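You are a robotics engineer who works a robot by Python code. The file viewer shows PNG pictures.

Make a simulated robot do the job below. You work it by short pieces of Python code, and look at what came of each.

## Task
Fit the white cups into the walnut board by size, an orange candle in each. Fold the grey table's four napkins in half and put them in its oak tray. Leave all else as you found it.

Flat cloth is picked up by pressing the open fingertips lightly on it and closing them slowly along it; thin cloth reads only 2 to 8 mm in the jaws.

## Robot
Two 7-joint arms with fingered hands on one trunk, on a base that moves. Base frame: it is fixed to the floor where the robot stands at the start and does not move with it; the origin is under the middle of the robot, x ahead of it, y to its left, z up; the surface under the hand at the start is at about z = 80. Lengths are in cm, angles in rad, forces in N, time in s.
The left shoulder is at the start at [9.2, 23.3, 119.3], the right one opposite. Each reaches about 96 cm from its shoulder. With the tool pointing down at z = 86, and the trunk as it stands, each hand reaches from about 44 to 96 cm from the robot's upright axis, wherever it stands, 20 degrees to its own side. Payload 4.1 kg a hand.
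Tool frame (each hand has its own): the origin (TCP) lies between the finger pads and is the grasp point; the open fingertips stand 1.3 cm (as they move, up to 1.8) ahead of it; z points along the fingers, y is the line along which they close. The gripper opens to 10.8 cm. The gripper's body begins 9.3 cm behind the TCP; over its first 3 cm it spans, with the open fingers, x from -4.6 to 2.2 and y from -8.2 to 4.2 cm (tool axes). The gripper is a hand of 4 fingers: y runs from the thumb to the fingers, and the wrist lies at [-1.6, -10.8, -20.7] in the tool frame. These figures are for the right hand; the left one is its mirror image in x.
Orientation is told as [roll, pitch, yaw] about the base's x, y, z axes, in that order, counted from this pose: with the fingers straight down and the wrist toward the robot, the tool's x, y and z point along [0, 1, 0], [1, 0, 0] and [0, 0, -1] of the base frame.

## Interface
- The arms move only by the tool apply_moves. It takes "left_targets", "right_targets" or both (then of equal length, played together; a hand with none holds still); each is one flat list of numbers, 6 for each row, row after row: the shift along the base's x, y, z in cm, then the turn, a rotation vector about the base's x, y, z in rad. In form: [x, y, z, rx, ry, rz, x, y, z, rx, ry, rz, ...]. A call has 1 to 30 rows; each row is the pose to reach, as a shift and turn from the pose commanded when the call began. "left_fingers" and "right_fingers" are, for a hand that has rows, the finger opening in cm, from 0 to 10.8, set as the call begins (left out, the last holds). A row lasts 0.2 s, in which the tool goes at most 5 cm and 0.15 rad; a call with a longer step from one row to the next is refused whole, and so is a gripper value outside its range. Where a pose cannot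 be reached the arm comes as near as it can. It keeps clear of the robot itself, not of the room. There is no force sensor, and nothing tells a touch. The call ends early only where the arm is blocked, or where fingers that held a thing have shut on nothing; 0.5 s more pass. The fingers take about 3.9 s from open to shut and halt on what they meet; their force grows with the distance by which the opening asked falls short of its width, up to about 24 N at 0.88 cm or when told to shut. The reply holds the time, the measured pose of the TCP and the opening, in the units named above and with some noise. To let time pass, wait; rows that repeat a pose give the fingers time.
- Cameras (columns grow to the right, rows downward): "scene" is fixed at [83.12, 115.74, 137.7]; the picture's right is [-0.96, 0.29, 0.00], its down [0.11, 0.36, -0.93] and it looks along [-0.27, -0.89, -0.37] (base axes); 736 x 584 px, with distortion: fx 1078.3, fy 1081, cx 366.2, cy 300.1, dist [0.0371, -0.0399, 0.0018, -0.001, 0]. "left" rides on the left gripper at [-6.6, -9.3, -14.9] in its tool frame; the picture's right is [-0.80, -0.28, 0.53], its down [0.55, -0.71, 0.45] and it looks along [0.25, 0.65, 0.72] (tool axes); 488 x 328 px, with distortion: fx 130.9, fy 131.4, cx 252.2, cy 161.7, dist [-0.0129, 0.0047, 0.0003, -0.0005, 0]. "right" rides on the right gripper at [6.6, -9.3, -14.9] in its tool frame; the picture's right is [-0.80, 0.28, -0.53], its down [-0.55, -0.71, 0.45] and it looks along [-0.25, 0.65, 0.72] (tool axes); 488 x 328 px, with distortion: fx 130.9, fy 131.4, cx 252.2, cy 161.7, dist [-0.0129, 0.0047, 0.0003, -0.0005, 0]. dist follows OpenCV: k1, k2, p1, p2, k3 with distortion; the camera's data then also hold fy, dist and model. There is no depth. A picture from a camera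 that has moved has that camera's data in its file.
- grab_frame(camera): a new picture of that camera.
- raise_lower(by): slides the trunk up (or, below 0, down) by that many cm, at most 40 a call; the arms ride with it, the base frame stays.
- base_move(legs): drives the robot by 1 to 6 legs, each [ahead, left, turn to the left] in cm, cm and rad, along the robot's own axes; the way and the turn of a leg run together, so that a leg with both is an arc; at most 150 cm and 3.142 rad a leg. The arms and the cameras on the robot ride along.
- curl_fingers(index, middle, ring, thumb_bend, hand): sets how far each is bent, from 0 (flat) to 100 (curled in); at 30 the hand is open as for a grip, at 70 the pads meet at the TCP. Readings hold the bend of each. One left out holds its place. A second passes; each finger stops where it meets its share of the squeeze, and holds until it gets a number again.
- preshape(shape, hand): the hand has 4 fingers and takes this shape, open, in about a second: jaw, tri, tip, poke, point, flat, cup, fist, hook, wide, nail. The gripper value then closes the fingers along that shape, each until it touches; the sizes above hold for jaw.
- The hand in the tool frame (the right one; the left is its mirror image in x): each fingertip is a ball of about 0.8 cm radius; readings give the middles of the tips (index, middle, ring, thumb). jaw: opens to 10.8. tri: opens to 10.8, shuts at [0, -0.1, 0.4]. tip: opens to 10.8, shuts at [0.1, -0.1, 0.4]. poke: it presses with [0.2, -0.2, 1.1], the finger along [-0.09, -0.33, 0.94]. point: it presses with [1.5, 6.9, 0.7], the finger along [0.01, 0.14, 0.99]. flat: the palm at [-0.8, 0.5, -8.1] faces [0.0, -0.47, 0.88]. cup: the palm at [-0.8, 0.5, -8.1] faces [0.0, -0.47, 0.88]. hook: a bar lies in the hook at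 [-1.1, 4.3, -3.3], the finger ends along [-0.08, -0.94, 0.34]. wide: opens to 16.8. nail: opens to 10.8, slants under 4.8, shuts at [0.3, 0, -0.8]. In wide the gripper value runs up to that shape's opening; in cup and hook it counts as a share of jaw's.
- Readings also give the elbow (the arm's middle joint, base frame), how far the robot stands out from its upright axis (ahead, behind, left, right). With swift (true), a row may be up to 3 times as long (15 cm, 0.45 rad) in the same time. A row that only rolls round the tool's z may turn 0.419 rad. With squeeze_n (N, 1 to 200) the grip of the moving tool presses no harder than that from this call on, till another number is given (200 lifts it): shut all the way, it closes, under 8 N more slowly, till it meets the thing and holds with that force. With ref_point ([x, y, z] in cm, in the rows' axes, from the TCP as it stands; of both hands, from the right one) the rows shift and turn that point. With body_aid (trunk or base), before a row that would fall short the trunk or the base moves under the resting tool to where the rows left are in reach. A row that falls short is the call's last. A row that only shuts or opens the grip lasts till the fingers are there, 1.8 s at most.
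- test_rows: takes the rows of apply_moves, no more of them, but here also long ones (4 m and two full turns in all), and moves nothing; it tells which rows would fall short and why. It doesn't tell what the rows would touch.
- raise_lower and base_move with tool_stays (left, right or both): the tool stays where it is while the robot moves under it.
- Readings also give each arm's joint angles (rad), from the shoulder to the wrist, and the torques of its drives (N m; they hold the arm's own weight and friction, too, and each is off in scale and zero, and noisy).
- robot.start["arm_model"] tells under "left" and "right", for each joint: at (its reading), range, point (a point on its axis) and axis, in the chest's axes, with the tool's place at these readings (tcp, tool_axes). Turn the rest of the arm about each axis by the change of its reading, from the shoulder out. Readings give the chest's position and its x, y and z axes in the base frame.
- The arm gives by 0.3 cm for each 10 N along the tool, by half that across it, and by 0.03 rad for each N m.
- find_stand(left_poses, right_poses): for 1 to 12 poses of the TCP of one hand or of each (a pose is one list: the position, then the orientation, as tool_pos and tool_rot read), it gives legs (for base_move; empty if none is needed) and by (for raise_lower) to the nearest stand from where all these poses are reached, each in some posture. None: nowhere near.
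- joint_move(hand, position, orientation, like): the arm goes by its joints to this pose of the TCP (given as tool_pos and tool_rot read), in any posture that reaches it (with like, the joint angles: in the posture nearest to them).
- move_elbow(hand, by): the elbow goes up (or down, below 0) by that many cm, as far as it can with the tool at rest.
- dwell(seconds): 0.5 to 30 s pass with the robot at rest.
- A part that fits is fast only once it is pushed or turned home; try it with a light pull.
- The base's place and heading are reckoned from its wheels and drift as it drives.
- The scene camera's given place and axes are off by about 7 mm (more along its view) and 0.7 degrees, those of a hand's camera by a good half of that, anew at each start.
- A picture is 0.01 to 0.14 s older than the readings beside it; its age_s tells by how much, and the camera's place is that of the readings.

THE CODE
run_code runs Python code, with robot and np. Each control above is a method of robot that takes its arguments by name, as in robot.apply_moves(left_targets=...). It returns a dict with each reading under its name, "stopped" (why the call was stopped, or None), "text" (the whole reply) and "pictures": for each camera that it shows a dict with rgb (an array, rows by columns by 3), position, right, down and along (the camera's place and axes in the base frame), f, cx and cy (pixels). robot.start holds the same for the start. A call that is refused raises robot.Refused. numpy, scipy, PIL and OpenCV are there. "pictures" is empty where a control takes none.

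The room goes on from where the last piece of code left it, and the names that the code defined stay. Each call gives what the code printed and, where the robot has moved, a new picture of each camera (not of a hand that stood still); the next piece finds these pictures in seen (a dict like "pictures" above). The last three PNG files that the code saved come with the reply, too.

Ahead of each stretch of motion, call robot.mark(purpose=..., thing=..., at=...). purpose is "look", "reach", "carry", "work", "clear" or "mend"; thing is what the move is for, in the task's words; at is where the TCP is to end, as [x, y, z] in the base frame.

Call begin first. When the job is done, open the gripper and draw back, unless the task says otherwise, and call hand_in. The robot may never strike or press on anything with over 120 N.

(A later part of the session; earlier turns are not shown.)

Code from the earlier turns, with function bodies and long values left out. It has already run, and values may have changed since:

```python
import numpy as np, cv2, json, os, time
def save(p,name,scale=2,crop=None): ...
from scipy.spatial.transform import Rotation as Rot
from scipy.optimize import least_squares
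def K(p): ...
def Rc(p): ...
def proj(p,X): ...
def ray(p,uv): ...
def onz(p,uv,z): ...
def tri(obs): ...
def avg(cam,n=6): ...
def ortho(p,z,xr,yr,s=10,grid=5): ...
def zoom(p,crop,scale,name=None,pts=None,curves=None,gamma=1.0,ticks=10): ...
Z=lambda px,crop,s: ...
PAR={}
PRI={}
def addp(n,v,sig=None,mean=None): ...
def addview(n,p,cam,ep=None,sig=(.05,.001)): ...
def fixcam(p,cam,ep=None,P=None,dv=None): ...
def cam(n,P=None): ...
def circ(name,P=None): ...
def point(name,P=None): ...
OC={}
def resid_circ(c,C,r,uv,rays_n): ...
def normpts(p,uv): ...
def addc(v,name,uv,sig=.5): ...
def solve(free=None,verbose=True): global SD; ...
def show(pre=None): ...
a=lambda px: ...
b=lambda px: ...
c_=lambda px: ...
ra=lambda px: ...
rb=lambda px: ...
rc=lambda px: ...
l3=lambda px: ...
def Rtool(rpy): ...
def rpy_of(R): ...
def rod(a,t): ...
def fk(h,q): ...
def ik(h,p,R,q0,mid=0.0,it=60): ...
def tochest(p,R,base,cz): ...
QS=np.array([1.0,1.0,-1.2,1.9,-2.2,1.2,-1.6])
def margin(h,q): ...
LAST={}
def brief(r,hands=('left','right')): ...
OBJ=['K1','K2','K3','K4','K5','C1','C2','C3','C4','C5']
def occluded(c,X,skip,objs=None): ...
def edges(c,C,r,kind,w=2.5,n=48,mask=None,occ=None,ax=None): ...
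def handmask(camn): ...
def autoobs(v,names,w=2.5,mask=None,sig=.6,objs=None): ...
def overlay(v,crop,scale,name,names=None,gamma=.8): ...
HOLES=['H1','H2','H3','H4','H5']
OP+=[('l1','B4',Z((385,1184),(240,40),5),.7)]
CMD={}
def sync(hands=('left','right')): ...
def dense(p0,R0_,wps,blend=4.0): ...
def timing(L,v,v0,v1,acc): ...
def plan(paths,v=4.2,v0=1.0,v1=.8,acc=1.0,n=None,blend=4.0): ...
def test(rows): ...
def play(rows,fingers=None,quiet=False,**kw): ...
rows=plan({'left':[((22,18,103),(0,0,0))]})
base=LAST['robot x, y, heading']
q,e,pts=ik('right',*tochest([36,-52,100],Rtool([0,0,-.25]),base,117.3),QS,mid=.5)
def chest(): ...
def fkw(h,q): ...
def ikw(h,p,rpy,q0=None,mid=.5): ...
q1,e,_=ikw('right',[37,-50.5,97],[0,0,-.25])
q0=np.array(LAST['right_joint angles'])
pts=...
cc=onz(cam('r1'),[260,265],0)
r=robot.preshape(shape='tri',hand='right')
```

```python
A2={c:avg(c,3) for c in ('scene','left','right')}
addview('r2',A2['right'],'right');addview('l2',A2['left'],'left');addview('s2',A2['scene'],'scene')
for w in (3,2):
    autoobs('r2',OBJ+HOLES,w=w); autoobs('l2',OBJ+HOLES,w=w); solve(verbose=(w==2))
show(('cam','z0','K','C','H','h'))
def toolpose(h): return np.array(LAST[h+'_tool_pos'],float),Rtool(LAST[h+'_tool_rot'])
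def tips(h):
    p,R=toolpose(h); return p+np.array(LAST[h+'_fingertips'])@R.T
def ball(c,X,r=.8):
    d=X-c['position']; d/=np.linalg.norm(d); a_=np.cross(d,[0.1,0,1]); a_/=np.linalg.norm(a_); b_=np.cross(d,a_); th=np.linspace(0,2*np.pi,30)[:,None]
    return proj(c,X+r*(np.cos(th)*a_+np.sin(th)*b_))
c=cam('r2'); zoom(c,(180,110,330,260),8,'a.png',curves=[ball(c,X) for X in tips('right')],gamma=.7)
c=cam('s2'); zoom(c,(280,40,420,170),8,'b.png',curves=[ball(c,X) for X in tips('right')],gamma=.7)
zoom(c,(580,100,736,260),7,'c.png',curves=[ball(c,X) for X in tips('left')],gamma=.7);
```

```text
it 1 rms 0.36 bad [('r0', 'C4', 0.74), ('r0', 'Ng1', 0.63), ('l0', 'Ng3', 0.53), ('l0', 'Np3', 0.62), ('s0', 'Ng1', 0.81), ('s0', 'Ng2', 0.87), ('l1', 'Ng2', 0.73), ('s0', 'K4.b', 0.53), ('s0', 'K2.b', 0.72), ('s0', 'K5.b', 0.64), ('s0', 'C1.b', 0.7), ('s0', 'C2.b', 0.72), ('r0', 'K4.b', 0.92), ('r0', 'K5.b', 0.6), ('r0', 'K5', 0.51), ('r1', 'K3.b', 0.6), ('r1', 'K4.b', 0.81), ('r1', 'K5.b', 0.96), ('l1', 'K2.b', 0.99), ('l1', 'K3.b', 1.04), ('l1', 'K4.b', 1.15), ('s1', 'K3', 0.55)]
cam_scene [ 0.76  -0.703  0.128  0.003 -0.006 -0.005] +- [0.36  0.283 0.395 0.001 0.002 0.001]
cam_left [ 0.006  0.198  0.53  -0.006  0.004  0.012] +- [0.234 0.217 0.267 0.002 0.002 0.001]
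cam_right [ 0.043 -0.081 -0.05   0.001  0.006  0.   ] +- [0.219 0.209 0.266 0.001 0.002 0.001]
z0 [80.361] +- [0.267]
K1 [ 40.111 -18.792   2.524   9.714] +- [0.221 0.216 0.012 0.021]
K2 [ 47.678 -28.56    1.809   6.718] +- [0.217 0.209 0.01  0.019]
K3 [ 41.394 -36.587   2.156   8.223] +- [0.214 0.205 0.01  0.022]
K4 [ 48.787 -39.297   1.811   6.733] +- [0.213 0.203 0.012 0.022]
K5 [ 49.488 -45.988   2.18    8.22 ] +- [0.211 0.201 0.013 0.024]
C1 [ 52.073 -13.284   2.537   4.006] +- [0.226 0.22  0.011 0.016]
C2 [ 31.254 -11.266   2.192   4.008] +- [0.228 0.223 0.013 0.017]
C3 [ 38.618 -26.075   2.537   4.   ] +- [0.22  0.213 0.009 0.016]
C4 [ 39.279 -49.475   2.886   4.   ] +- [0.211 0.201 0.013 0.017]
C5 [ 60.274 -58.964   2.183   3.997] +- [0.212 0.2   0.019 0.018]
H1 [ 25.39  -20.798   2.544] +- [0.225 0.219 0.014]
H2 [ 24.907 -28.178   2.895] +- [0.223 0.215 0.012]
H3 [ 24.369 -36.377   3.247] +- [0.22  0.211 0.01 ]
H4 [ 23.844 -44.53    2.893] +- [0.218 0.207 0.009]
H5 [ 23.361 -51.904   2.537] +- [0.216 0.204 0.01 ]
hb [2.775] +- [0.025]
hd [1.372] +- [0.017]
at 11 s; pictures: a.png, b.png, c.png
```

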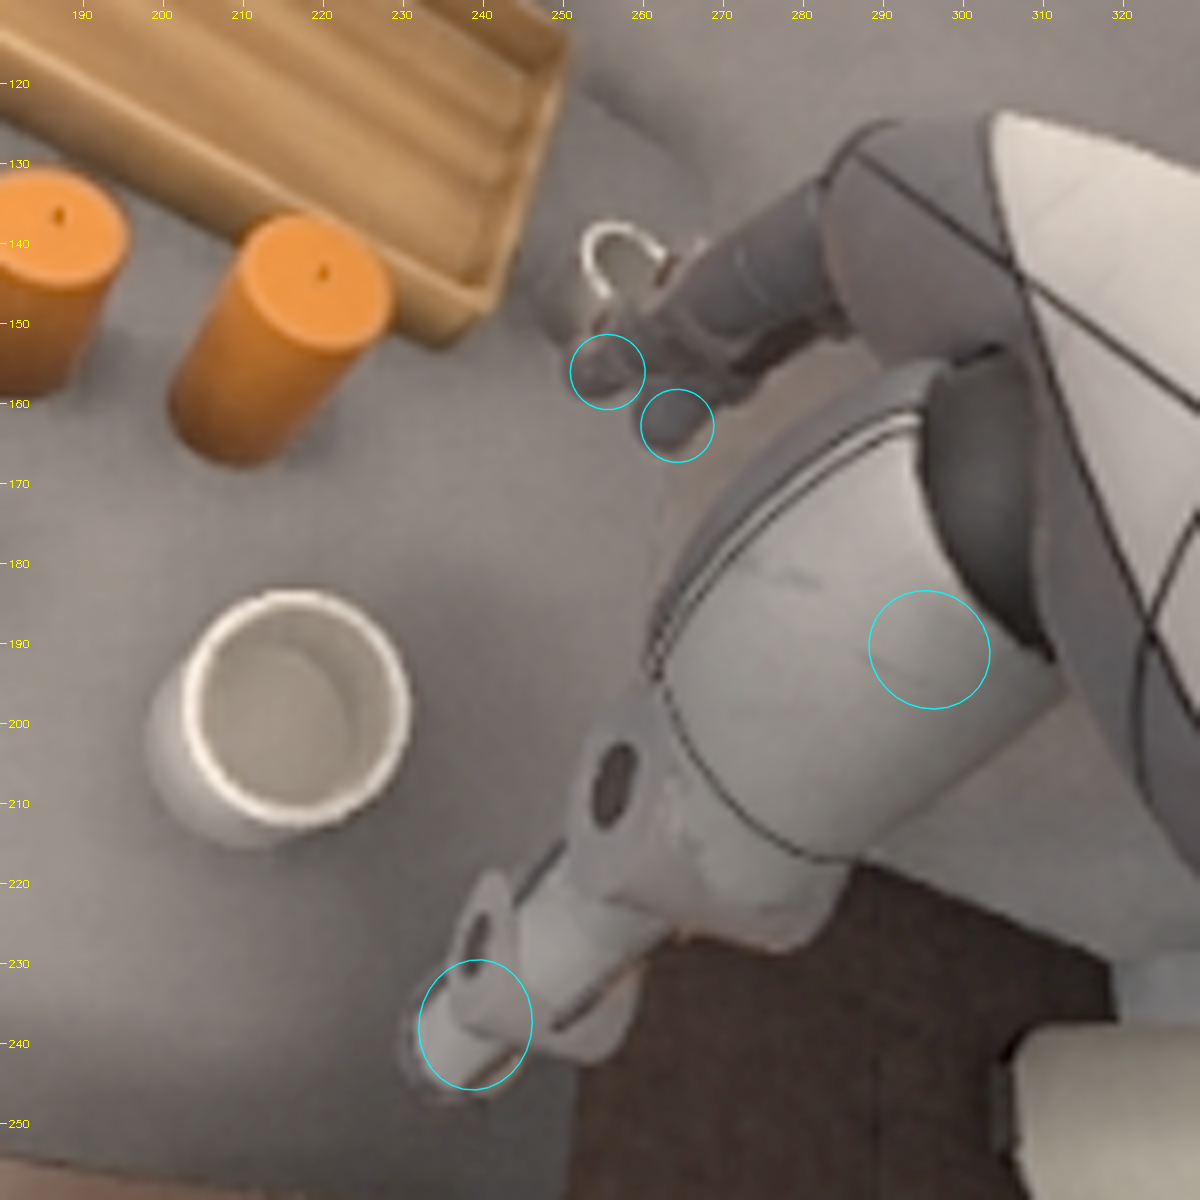

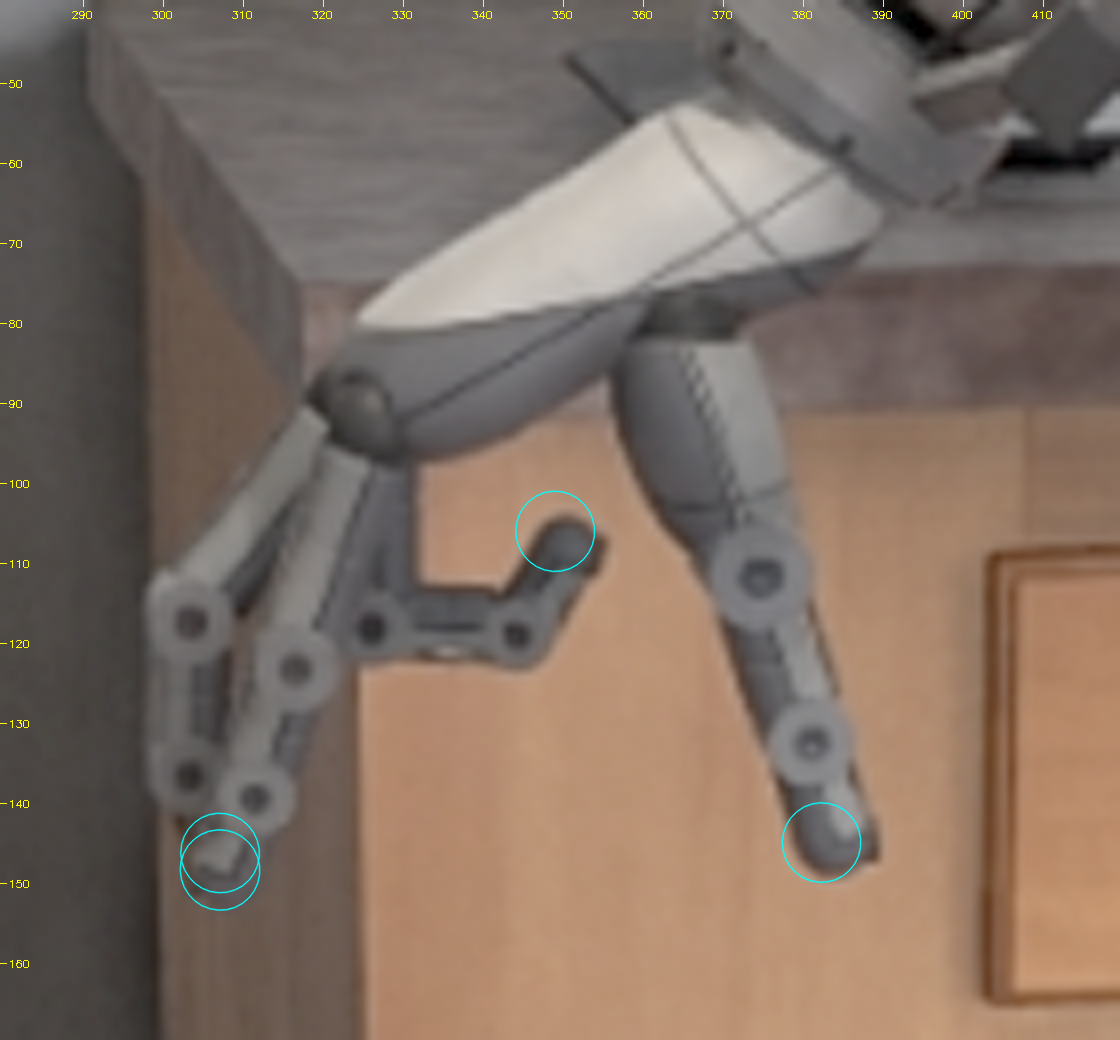

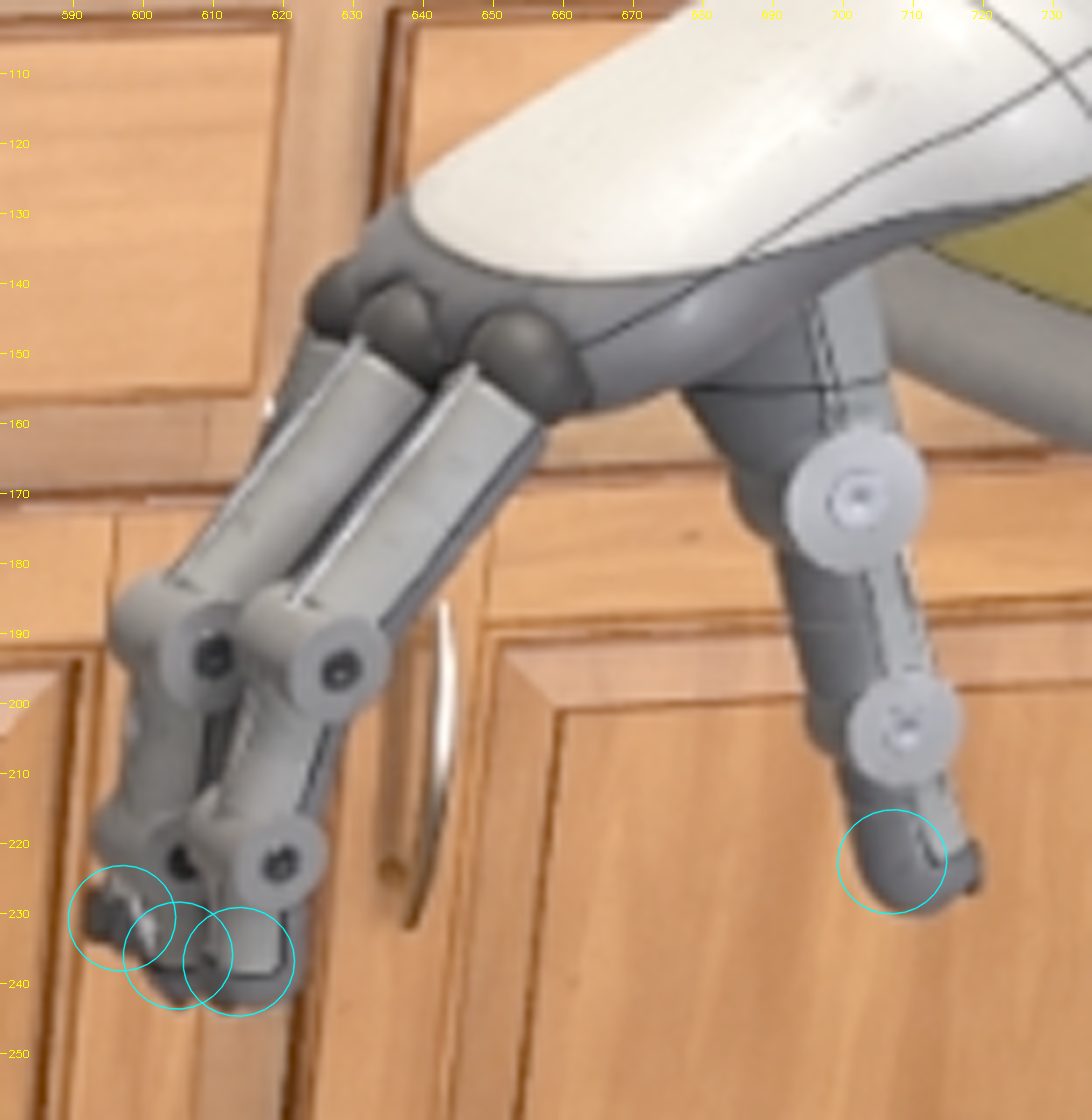

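```python
tr,tl=tips('right'),tips('left')
for n,X in dict(Fri=tr[0],Frm=tr[1],Frr=tr[2],Frt=tr[3],Flr=tl[2],Flt=tl[3]).items(): addp(n,X,.06)
OP+=[('r2','Fri',Z((598,370),(180,110),8),1),('r2','Frm',Z((666,422),(180,110),8),1),('r2','Frt',Z((457,1040),(180,110),8),2),
     ('s2','Frt',Z((830,842),(280,40),8),1),('s2','Frr',Z((567,545),(280,40),8),1),('s2','Fri',Z((218,853),(280,40),8),1),('s2','Flt',Z((908,862),(580,100),7),1),('s2','Flr',Z((255,955),(580,100),7),1.5)]
solve(verbose=False); show(('cam','z0','C4','H3','h'))
sync(['right'])
def hold(hs,n=1): return {h:np.zeros((n,6)) for h in ([hs] if isinstance(hs,str) else hs)}
z0=PAR['z0'][0]; g=np.r_[PAR['C4'][:2],z0+3.5]; yaw=-.25
rows=plan({'right':[(g+[0,0,6],(0,0,yaw)),(g,None)]},v=3,v1=.5,acc=.7); test(rows)
robot.mark(purpose='reach',thing='large white cup',at=g.round(1).tolist())
r=play(rows,{'right':8.4}); print(r['right_fingertips'])
G0=avg('right',2); addview('r3',G0,'right')
overlay('r3',(150,110,330,260),6,'a.png')
```

```text
cam_scene [ 0.583 -0.715  0.395  0.003 -0.006 -0.005] +- [0.24  0.123 0.271 0.001 0.001 0.001]
cam_left [ 0.166  0.029  0.591 -0.006  0.005  0.012] +- [0.137 0.08  0.089 0.001 0.002 0.001]
cam_right [ 0.195 -0.052  0.118  0.001  0.006  0.   ] +- [0.095 0.101 0.098 0.001 0.001 0.001]
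z0 [80.323] +- [0.078]
C4 [ 39.376 -49.673   2.885   4.001] +- [0.073 0.103 0.013 0.017]
H3 [ 24.476 -36.581   3.245] +- [0.07  0.109 0.009]
hb [2.776] +- [0.025]
hd [1.371] +- [0.017]
7 rows: every row is in reach
t=12.8 stopped=None base=[-24.53, -18.32, 0.003]
 right pos [39.33, -49.67, 83.83] rot [0.0, -0.002, -0.255] open 8.58 bend [39.0, 39.0, 95.0, 38.0] q [ 1.23  1.22 -1.45  1.78 -2.27  1.01 -1.77]
   err right [-0.05  0.    0.01] [-0.001 -0.002 -0.005]
[[0.94, 4.92, 0.42], [-1.08, 5.02, 0.38], [-2.79, -0.8, -5.85], [-0.6, -4.96, 0.29]]
at 13 s; pictures: scene, right, a.png
```

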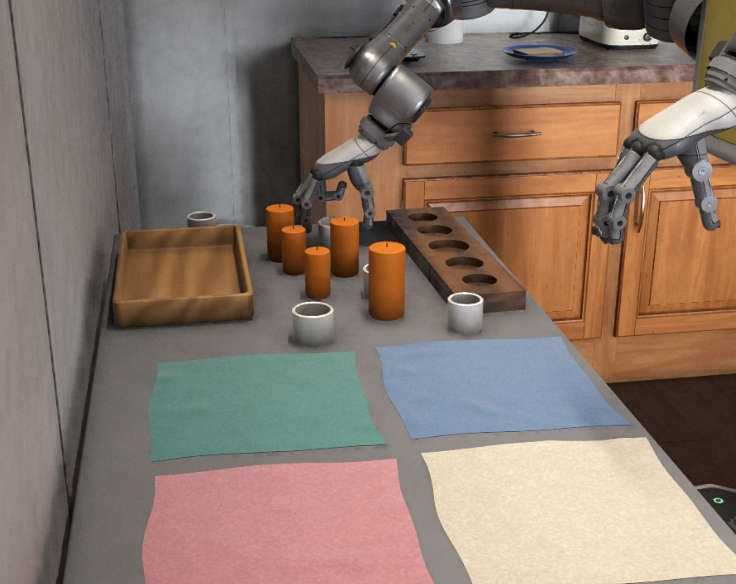

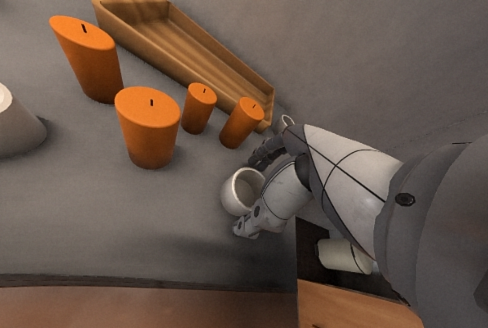

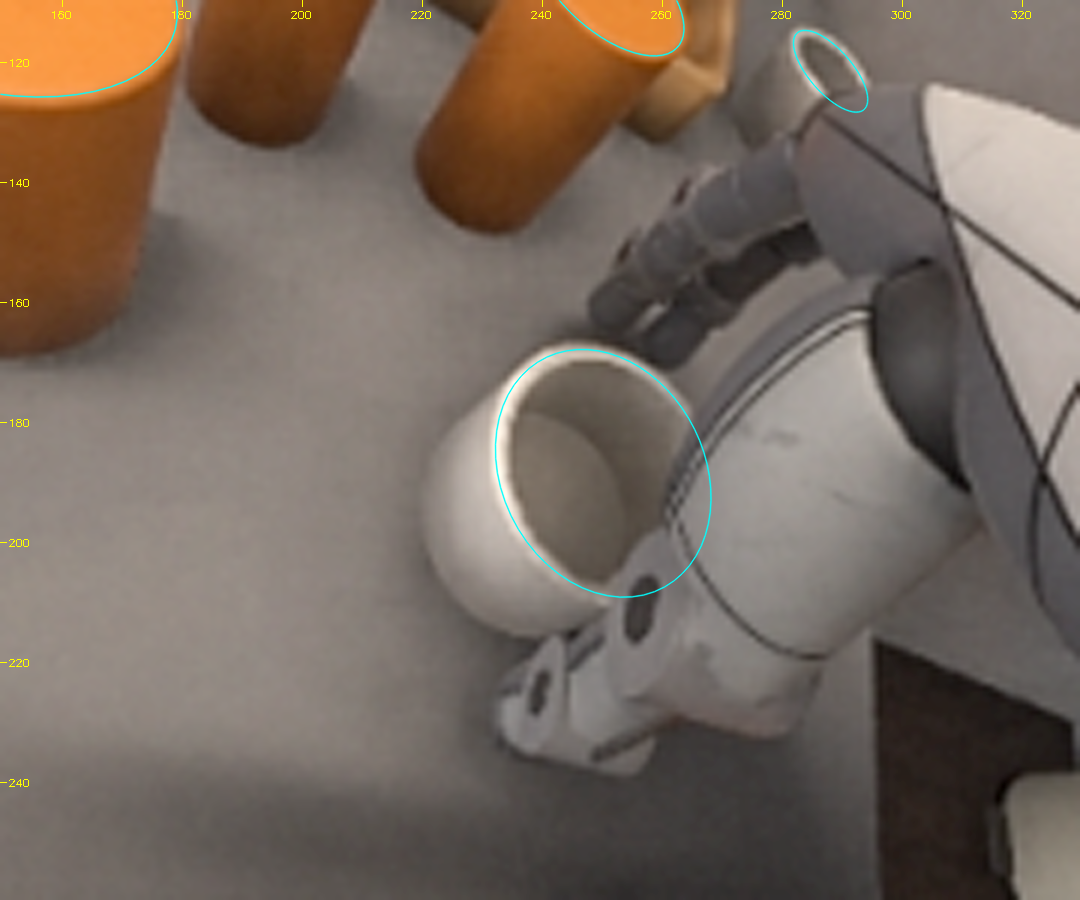

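```python
def gripmask():
    m=np.zeros((328,488),np.uint8)
    poly=np.array([(488,130),(440,138),(400,157),(305,119),(283,121),(262,135),(262,178),(255,194),(248,207),(236,216),(230,240),(265,250),(292,234),(315,205),(375,268),(420,328),(488,328)])
    cv2.fillPoly(m,[poly.astype(np.int32)],1); return m>0
GM=gripmask()
autoobs('r3',OBJ,mask=GM); solve(verbose=False); show(('cam_r','z0','C4','H3','h','K3')); print(PAR['v_r3'])
r=play(hold('right',1),{'right':0},squeeze_n=10); print(r['right_fingertips'])
G1=avg('right',2); addview('t',G1,'right'); overlay('t',(200,140,300,240),10,'a.png',['C4'])
```

```text
cam_right [ 0.164 -0.092  0.085  0.     0.006 -0.   ] +- [0.088 0.096 0.091 0.001 0.001 0.001]
z0 [80.323] +- [0.077]
K3 [ 41.472 -36.789   2.156   8.22 ] +- [0.071 0.1   0.008 0.02 ]
C4 [ 39.35  -49.661   2.887   4.003] +- [0.071 0.101 0.012 0.017]
H3 [ 24.458 -36.565   3.245] +- [0.07  0.109 0.009]
hb [2.787] +- [0.024]
hd [1.371] +- [0.017]
[-0.02567675 -0.04253117 -0.02588459 -0.00017069 -0.00025913 -0.00043513]
t=14.9 stopped=None base=[-24.53, -18.32, 0.003]
 right pos [39.32, -49.66, 83.82] rot [-0.002, -0.002, -0.255] open 5.45 bend [51.0, 50.0, 98.0, 50.0] q [ 1.23  1.22 -1.45  1.78 -2.28  1.01 -1.77]
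   err right [-0.06  0.01 -0.  ] [-0.002 -0.001 -0.005]
[[0.93, 3.29, 0.47], [-0.91, 3.48, 0.37], [-2.6, -0.84, -6.48], [-0.43, -3.7, 0.22]]
at 15 s; pictures: scene, right, a.png
```

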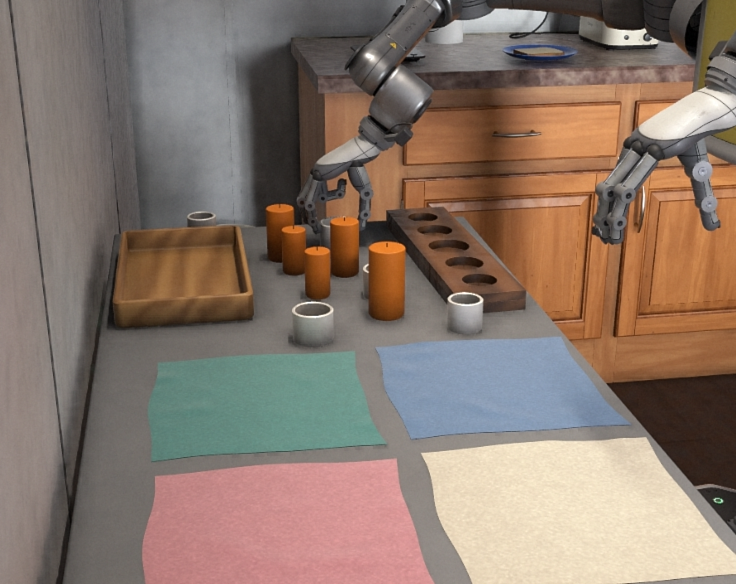

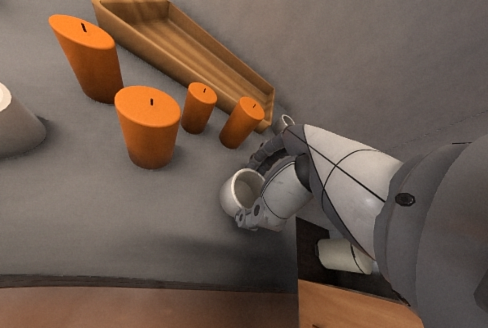

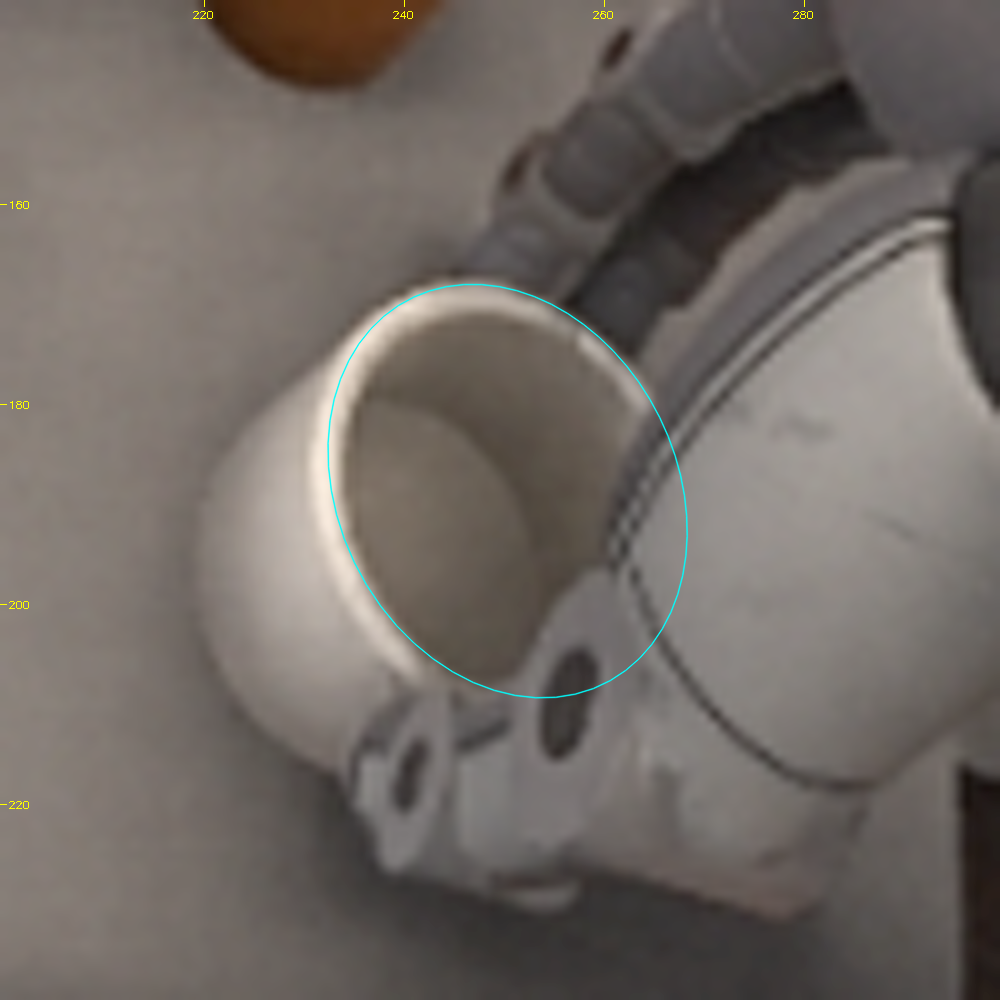

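```python
def inhand_xy(R_eff=None):
    t=np.array(LAST['right_fingertips'])[[0,1,3],:2]
    A_=2*(t[1:]-t[0]); b_=(t[1:]**2).sum(1)-(t[0]**2).sum(); c=np.linalg.solve(A_,b_); return c,np.linalg.norm(t[0]-c)
def fit_held(views,C0,r,h,kind,rb=None,w=2.5,tilt0=(0,0),sigp=(.4,.4,.08),sigt=.03,bottom=True,verbose=True):
    """views: list of (fixed cam, mask, weight sigma). returns top centre, axis (up)"""
    x=np.r_[C0,tilt0]; x0=x.copy()
    for it,ww in enumerate((w+1,w-.5,1.6)):
        Rr=Rot.from_rotvec([x[3],x[4],0]).as_matrix(); obs=[]
        for c,m,sg in views:
            uv=edges(c,x[:3],r,kind,w=ww,n=48,mask=m,ax=Rr,occ=lambda X:occluded(c,X,HELD))
            if len(uv)>3: obs.append((c,uv,0,r,sg))
            if bottom:
                Cb=x[:3]-h*Rr[:,2]
                def oc(X):
                    D=c['position']-X; return (np.sum((X-Cb)[:,:2]*D[:,:2],1)/rb/np.linalg.norm(D[:,:2],axis=1)<.15)|occluded(c,X,HELD)
                uv=edges(c,Cb,rb,'inb' if kind=='ridge' else 'or',w=ww,n=48,mask=m,ax=Rr,occ=oc)
                if len(uv)>3: obs.append((c,uv,h,rb,sg*2))
        th=np.linspace(0,2*np.pi,240,endpoint=False); E=np.c_[np.cos(th),np.sin(th),0*th]
        def res(x,split=False):
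            Rr=Rot.from_rotvec([x[3],x[4],0]).as_matrix(); out=[]
            for c,uv,dh,rr,sg in obs:
                u=proj(c,x[:3]+(rr*E-[0,0,dh])@Rr.T); j=np.argmin(((uv[:,None]-u[None])**2).sum(2),1)
                tt=u[(j+1)%240]-u[j-1]; tt/=np.linalg.norm(tt,axis=1,keepdims=True); d=uv-u[j]
                out.append((d[:,0]*tt[:,1]-d[:,1]*tt[:,0])/sg)
            if split: return [(len(o),round(float(np.sqrt(np.mean(o**2))*ob[4]),2)) for o,ob in zip(out,obs)]
            return np.concatenate(out+[(x-x0)/np.r_[sigp,sigt,sigt]])
        x=least_squares(res,x,loss='soft_l1',diff_step=None).x
    Rr=Rot.from_rotvec([x[3],x[4],0]).as_matrix()
    if verbose: print('held top',x[:3].round(2),'tilt',x[3:].round(3),'bottom',(x[:3]-h*Rr[:,2]).round(2),res(x,True))
    global FITOBS; FITOBS=(obs,x,r,rb,h)
    return x[:3],Rr[:,2]
_edges=edges
def edges(c,C,r,kind,**kw):
    if kind=='inb':
        q=dict(c); q['rgb']=np.repeat(c['rgb'][...,2:3],3,2); return _edges(q,C,r,'in',**kw)
    return _edges(c,C,r,kind,**kw)
def showfit(c,name,extra=(),half=45,scale=8):
    obs,x,r,rb,h=FITOBS; Rr=Rot.from_rotvec([x[3],x[4],0]).as_matrix(); th=np.linspace(0,2*np.pi,60); E=np.c_[np.cos(th),np.sin(th),0*th]
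    cs=[proj(c,x[:3]+(r*E)@Rr.T),proj(c,x[:3]+(rb*E-[0,0,h])@Rr.T)]+[proj(c,C+rr*E) for C,rr in extra]
    u=proj(c,x[:3]-h/2*Rr[:,2]).astype(int); pts=[o[1] for o in obs if o[0] is c]
    return zoom(c,(max(u[0]-half,0),max(u[1]-half,0),u[0]+half,u[1]+half),scale,name,np.concatenate(pts) if pts else None,cs,.7,ticks=20)
def hm():
    m=GM.copy(); mm=np.zeros((328,488),np.uint8); cv2.fillPoly(mm,[np.array([(262,190),(252,196),(240,206),(232,212),(232,240),(270,240)],np.int32)],1); return m|(mm>0)
HM=hm(); HELD='C4'
print(inhand_xy())
for p in (G0,G1):
    c=fixcam(p,'right'); top,ax=fit_held([(c,HM,.4)],circ('C4')[0],2.887,4.0,'ridge',rb=3.08,bottom=False,sigt=.005,sigp=(.4,.4,.02))
pt,Rt=toolpose('right'); INH=Rt.T@(top-pt); print('in hand',INH)
H,rH=circ('H3'); tgt=H+[0,0,4.0+.8]-CMD['right'][1]@INH
p0=CMD['right'][0]
rows=plan({'right':[(np.r_[p0[:2],tgt[2]+1.5],None,3),(tgt+[0,0,1.5],None,2),(tgt,None)]},v=3.2,v0=.7,v1=.5,acc=.8); test(rows)
robot.mark(purpose='carry',thing='large white cup to the large hole',at=(tgt-[0,0,2.2]).round(1).tolist())
r=play(rows); print(r['right_fingertips'])
def look2():
    a_=avg('right',2); b_=avg('scene',2); return a_,b_
Hr,Hs=look2(); cr=fixcam(Hr,'right'); cs_=fixcam(Hs,'scene')
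pt,Rt=toolpose('right'); print('pred',pt+Rt@INH,'hole',H)
fit_held([(cr,HM,.4)],pt+Rt@INH,2.887,4.0,'ridge',rb=3.08)
fit_held([(cs_,None,.4)],pt+Rt@INH,2.887,4.0,'ridge',rb=3.08)
top,ax=fit_held([(cr,HM,.4),(cs_,None,.4)],pt+Rt@INH,2.887,4.0,'ridge',rb=3.08)
ex=[circ(h) for h in HOLES]; showfit(cr,'a.png',ex,70,7); showfit(cs_,'b.png',ex,60,8);
```

```text
(array([-0.34867858, -0.0885189 ]), np.float64(3.6123965578289146))
held top [ 39.34 -49.7   84.33] tilt [0.    0.001] bottom [ 39.34 -49.7   80.33] [(23, 0.08)]
held top [ 39.11 -49.64  84.33] tilt [0.001 0.   ] bottom [ 39.11 -49.64  80.33] [(24, 0.08)]
in hand [-0.03279154 -0.20475968 -0.50562608]
11 rows: every row is in reach
t=17.6 stopped=None base=[-24.53, -18.32, 0.003]
 right pos [24.64, -36.49, 87.41] rot [-0.002, -0.002, -0.255] open 5.38 bend [52.0, 50.0, 100.0, 51.0] q [ 1.31  1.05 -1.42  2.29 -2.35  1.53 -1.29]
   err right [-0.02  0.09  0.01] [-0.002 -0.001 -0.005]
[[0.92, 3.32, 0.42], [-0.87, 3.37, 0.4], [-2.71, -0.38, -7.15], [-0.41, -3.82, 0.26]]
pred [ 24.43286687 -36.46884786  87.91528012] hole [ 24.45768683 -36.56548235  83.10958085]
held top [ 24.41 -36.46  87.94] tilt [0.009 0.009] bottom [ 24.37 -36.42  83.94] [(24, 0.11), (14, 0.14)]
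held top [ 24.49 -36.25  87.92] tilt [ 0.027 -0.007] bottom [ 24.52 -36.14  83.93] [(21, 0.36), (21, 0.55)]
held top [ 24.43 -36.48  87.87] tilt [ 0.017 -0.001] bottom [ 24.43 -36.41  83.87] [(24, 0.12), (14, 0.26), (20, 0.36), (21, 0.61)]
at 18 s; pictures: scene, right, a.png, b.png
```

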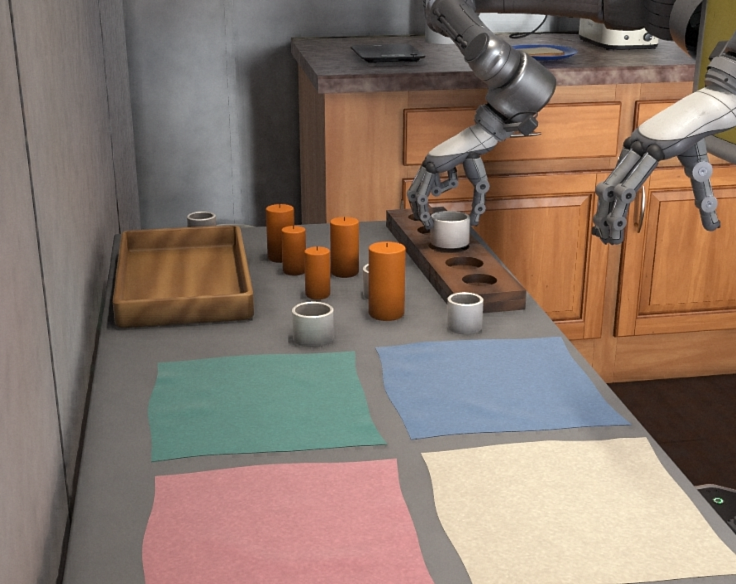

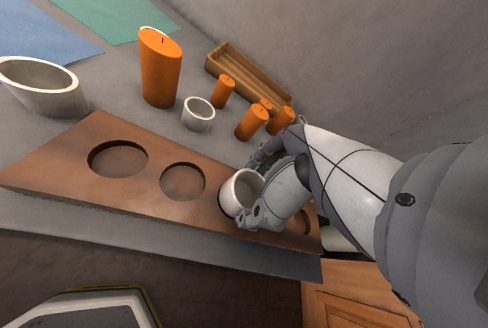

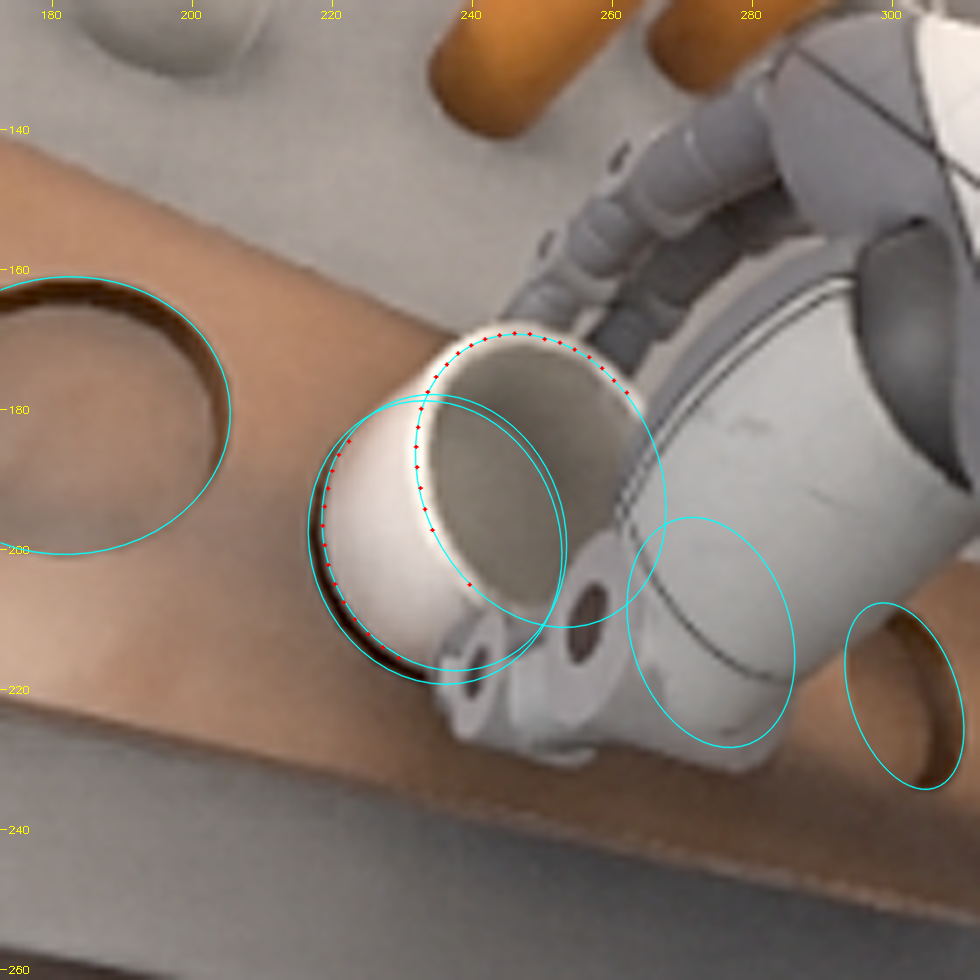

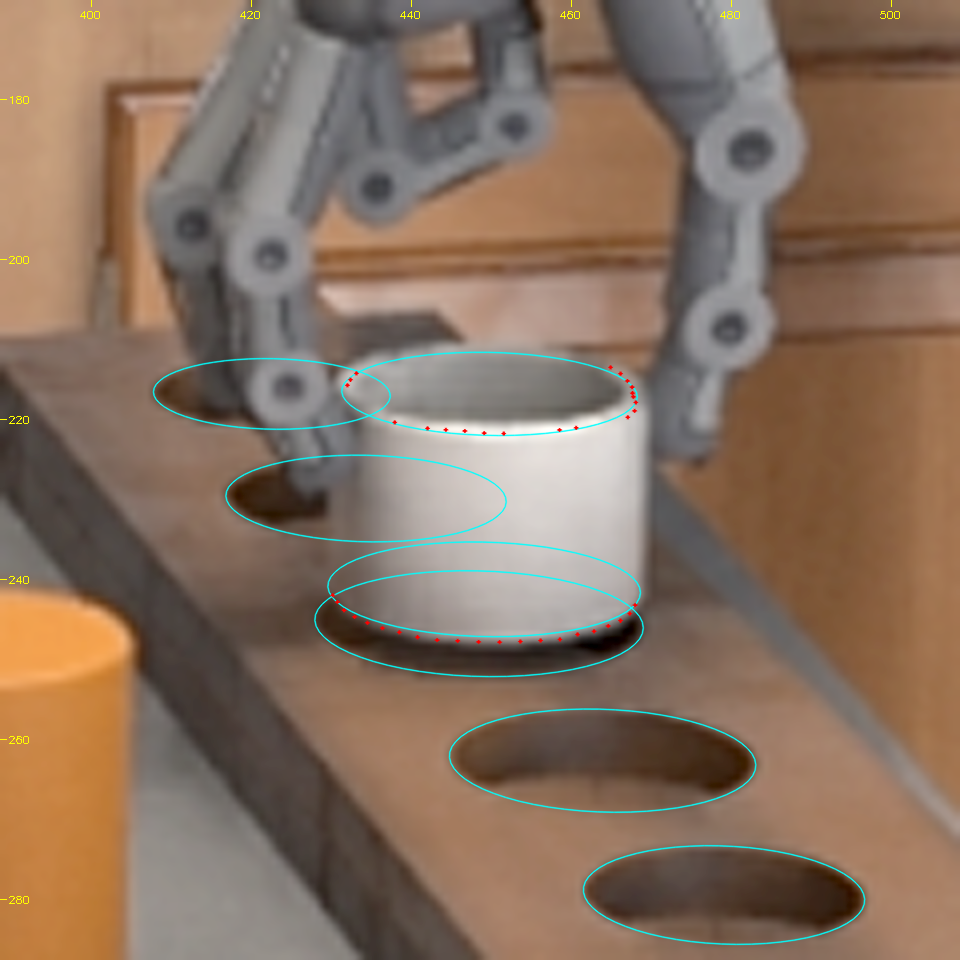

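```python
OBJ.remove('C4')
nv=[4]
def newview(p,camn='right',mask=None,names=None,full=False,ep=None):
    n='%s%d'%(camn[0],nv[0]); nv[0]+=1; addview(n,p,camn,ep)
    names=names or (OBJ+FREE)
    for w in (2.5,1.8):
        autoobs(n,names,w=w,mask=mask); solve(None if (full and w<2) else ['v_'+n],verbose=False)
    return n
FREE=list(HOLES)
HM2=HM.copy(); _m=np.zeros((328,488),np.uint8); cv2.circle(_m,(244,192),28,1,-1); cv2.fillPoly(_m,[np.array([(240,170),(262,135),(290,150),(265,180)],np.int32)],1); HM2|=_m>0
n=newview(Hr,mask=HM2,full=True); print(PAR['v_'+n].round(4)); show(('cam_r','H','hb','z0'))
cr=cam(n)
top,ax=fit_held([(cr,HM,.4)],pt+Rt@INH,2.887,4.0,'ridge',rb=3.1)
H,rH=circ('H3'); print('offset',(H-(top-4*ax)).round(2),(H-top).round(2))
```

```text
[-0.0172 -0.0196  0.0175 -0.0004  0.     -0.0001]
cam_right [ 0.158 -0.097  0.097  0.     0.006 -0.   ] +- [0.086 0.095 0.088 0.001 0.001 0.001]
z0 [80.317] +- [0.077]
H1 [ 25.469 -21.02    2.545] +- [0.072 0.11  0.009]
H2 [ 24.976 -28.39    2.899] +- [0.07  0.109 0.009]
H3 [ 24.453 -36.575   3.243] +- [0.069 0.108 0.009]
H4 [ 23.923 -44.719   2.892] +- [0.069 0.107 0.009]
H5 [ 23.439 -52.089   2.536] +- [0.07  0.108 0.009]
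hb [2.786] +- [0.022]
held top [ 24.43 -36.45  87.92] tilt [0.005 0.01 ] bottom [ 24.39 -36.43  83.92] [(23, 0.11), (14, 0.13)]
offset [ 0.06 -0.15 -0.81] [ 0.02 -0.13 -4.81]
at 18 s; pictures: none, as the robot has not moved
```

```python
def insert_rows(dxy,dz,gap):
    # slide the small correction in before the rim, then straight down
    zs=[-gap*.35,-gap*.75,-gap-.3]
    while zs[-1]>dz+.75: zs.append(zs[-1]-.55)
    zs.append(dz); x=np.zeros((len(zs),6)); x[:,:2]=dxy; x[0,:2]*=.8; x[:,2]=zs; return {'right':x}
def seat(INH,r_,h_,kind,rb):
    p=avg('right',2); c=fixcam(p,'right'); pt,Rt=toolpose('right')
    top,ax=fit_held([(c,HM,.4)],pt+Rt@INH,r_,h_,kind,rb=rb,bottom=False,sigp=(.15,.15,.3),sigt=.02)
    print('in-hand now',(Rt.T@(top-pt)).round(2),'was',INH.round(2),'tips',LAST['right_fingertips']); return c,top
INH=Rt.T@(top-pt)
r=play(insert_rows([.04,-.13],-(.81+1.37+.03),.81))
c,top=seat(INH,2.887,4,'ridge',3.1); print('want rim z',H[2]-1.37+4)
s=avg('scene',2); zoom(s,(390,170,530,300),7,'a.png',gamma=.7);
```

```text
t=19.1 stopped=None base=[-24.53, -18.32, 0.003]
 right pos [24.64, -36.69, 85.37] rot [-0.002, -0.002, -0.255] open 5.39 bend [52.0, 50.0, 100.0, 50.0] q [ 1.27  1.04 -1.44  2.28 -2.4   1.52 -1.28]
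   err right [-0.06  0.02  0.18] [-0.002 -0.001 -0.005]
held top [ 24.4  -36.63  85.88] tilt [ 0.003 -0.001] bottom [ 24.4  -36.62  81.88] [(24, 0.11)]
in-hand now [-0.01 -0.25 -0.51] was [-0.01 -0.21 -0.51] tips [[1.02, 3.23, 0.42], [-0.87, 3.37, 0.4], [-2.71, -0.38, -7.15], [-0.41, -3.82, 0.26]]
want rim z 85.73283156812518
at 19 s; pictures: scene, right, a.png
```

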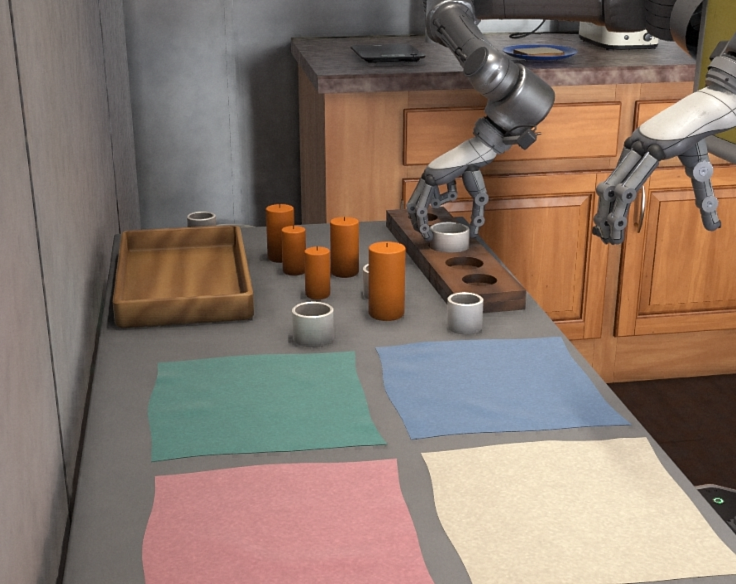

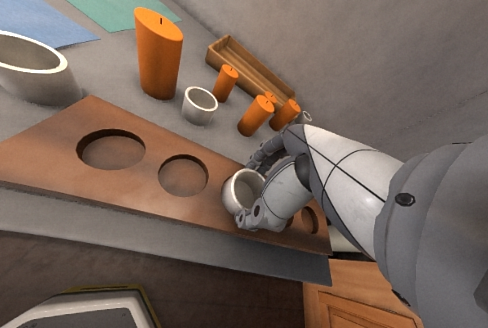

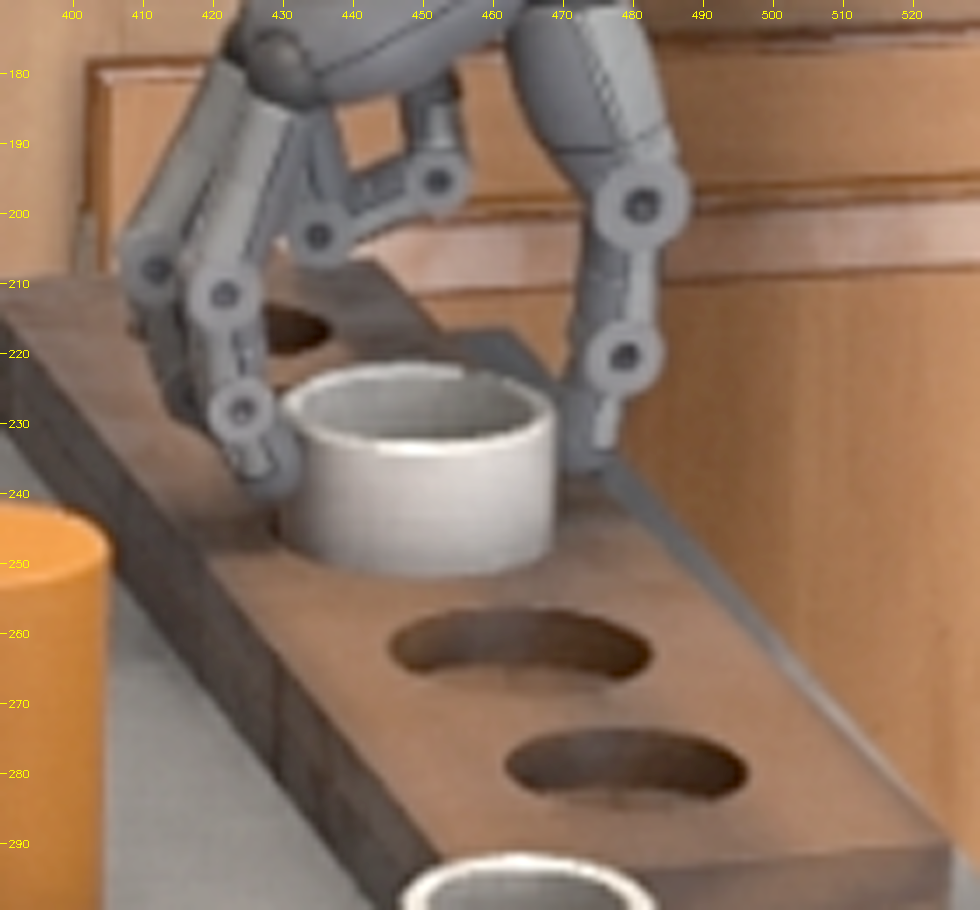

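```python
def handspheres(o):
    y=o/2+.7; ch=[[(.95,y,.4,.85),(1.,y+.7,-.9,.9),(1.1,.6*y+2.5,-3.5,1.),(1.2,3.4,-9,1.3)],
        [(-1,y,.4,.85),(-1,y+1.4,-.9,.9),(-1,.6*y+3.4,-3.5,1.),(-1,3.6,-9,1.3)],
        [(-2.8,-.8,-6,.85),(-2.8,.3,-4.2,.9),(-2.8,3.6,-4.2,1.),(-3,3,-9,1.3)],
        [(-.5,-y-.2,.25,.9),(-.3,-y-.8,-1.5,1.),(0,-.5*y-3.2,-4.8,1.4),(.3,-3.5,-8,2.)],
        [(-3,1,-10,2.),(0,1,-10,2.),(0,-4,-12,2.3),(-3,-4,-12,2.3)],[(6.6,-9.3,-14.9,2.5),(-1.6,-10.8,-20.7,6)]]
    return np.concatenate([np.linspace(c[i],c[i+1],4) for c in ch for i in range(len(c)-1)])
# standing things: name -> (x,y,r,ztop)
def standing():
    d={}
    for n in OBJ: v=PAR[n]; d[n]=(v[0],v[1],v[2]+(.2 if n[0]=='C' else 0),PAR['z0'][0]+v[3]+(.6 if n[0]=='K' else 0))
    d.update(PLACED); return d
PLACED={}
TRAYC=np.array([66.7,-37.8]); TRAYA=-.115; TRAYH=(10.0,15.9); TRAYZ=84.3
def boxd(P,c,a_,hs,zt):
    Q=(P[:,:2]-c)@Rot.from_rotvec([0,0,a_]).as_matrix()[:2,:2]; q=np.c_[np.abs(Q)-hs,P[:,2]-zt]
    return np.linalg.norm(np.maximum(q,0),axis=1)+np.minimum(q.max(1),0)
def clearance(rows,o,held=None,skip=(),board=True):
    x=np.r_[np.zeros((1,6)),rows['right']]; x=np.concatenate([np.linspace(x[i],x[i+1],4,endpoint=False) for i in range(len(x)-1)]+[x[-1:]])
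    Sp=handspheres(o); nh=len(Sp)
    if held:
        r_,top,L=held; th=np.linspace(0,2*np.pi,16,endpoint=False)
        Sp=np.r_[Sp,np.concatenate([np.c_[r_*np.cos(th),r_*np.sin(th),0*th+z,0*th] for z in np.linspace(top,top+L,5)])]
    out={}
    for row in x:
        Pw=CMD['right'][0]+row[:3]+Sp[:,:3]@(Rot.from_rotvec(row[3:]).as_matrix()@CMD['right'][1]).T
        for n,(cx,cy,r_,zt) in standing().items():
            if n in skip: continue
            q=np.c_[np.hypot(Pw[:,0]-cx,Pw[:,1]-cy)-r_,Pw[:,2]-zt]; d=np.linalg.norm(np.maximum(q,0),axis=1)+np.minimum(q.max(1),0)-Sp[:,3]
            out[n]=min(out.get(n,99),d.min())
        out['tray']=min(out.get('tray',99),(boxd(Pw,TRAYC,TRAYA,TRAYH,TRAYZ)-Sp[:,3]).min())
        if board: out['board']=min(out.get('board',99),(boxd(Pw,np.array([24.45,-36.57]),-.065,(5.25,21),83.1)-Sp[:,3]).min())
    o_={k:round(float(v),1) for k,v in out.items() if v<3}; print('clear',o_); return min(out.values())
th=np.array([[-1,-1],[-1,1],[1,1],[1,-1],[-1,-1]])*TRAYH
tc=np.c_[TRAYC+th@Rot.from_rotvec([0,0,TRAYA]).as_matrix()[:2,:2].T,np.full(5,TRAYZ)]
for v,nm,cr_ in (('l1','a.png',(240,40,440,180)),('r2','b.png',(100,40,300,180))):
    zoom(cam(v),cr_,6,nm,curves=[proj(cam(v),np.concatenate([np.linspace(tc[i],tc[i+1],10) for i in range(4)]))])
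PLACED['C4']=(24.45,-36.58,3.09,85.8)
z0=PAR['z0'][0]; g=np.r_[PAR['C5'][:2],z0+3.5]; yaw=-.45; p0=CMD['right'][0]
rows=plan({'right':[(np.r_[p0[:2],92],None,4),(np.r_[g[:2],92],(0,0,yaw),4.5),(g,None)]},v=4.2,v0=.8,v1=.5,acc=.9); test(rows); clearance(rows,7,skip=('C4','C5'))
```

```text
17 rows: every row is in reach
clear {'K5': 1.9, 'board': 0.8}
at 19 s; pictures: scene, a.png, b.png
```

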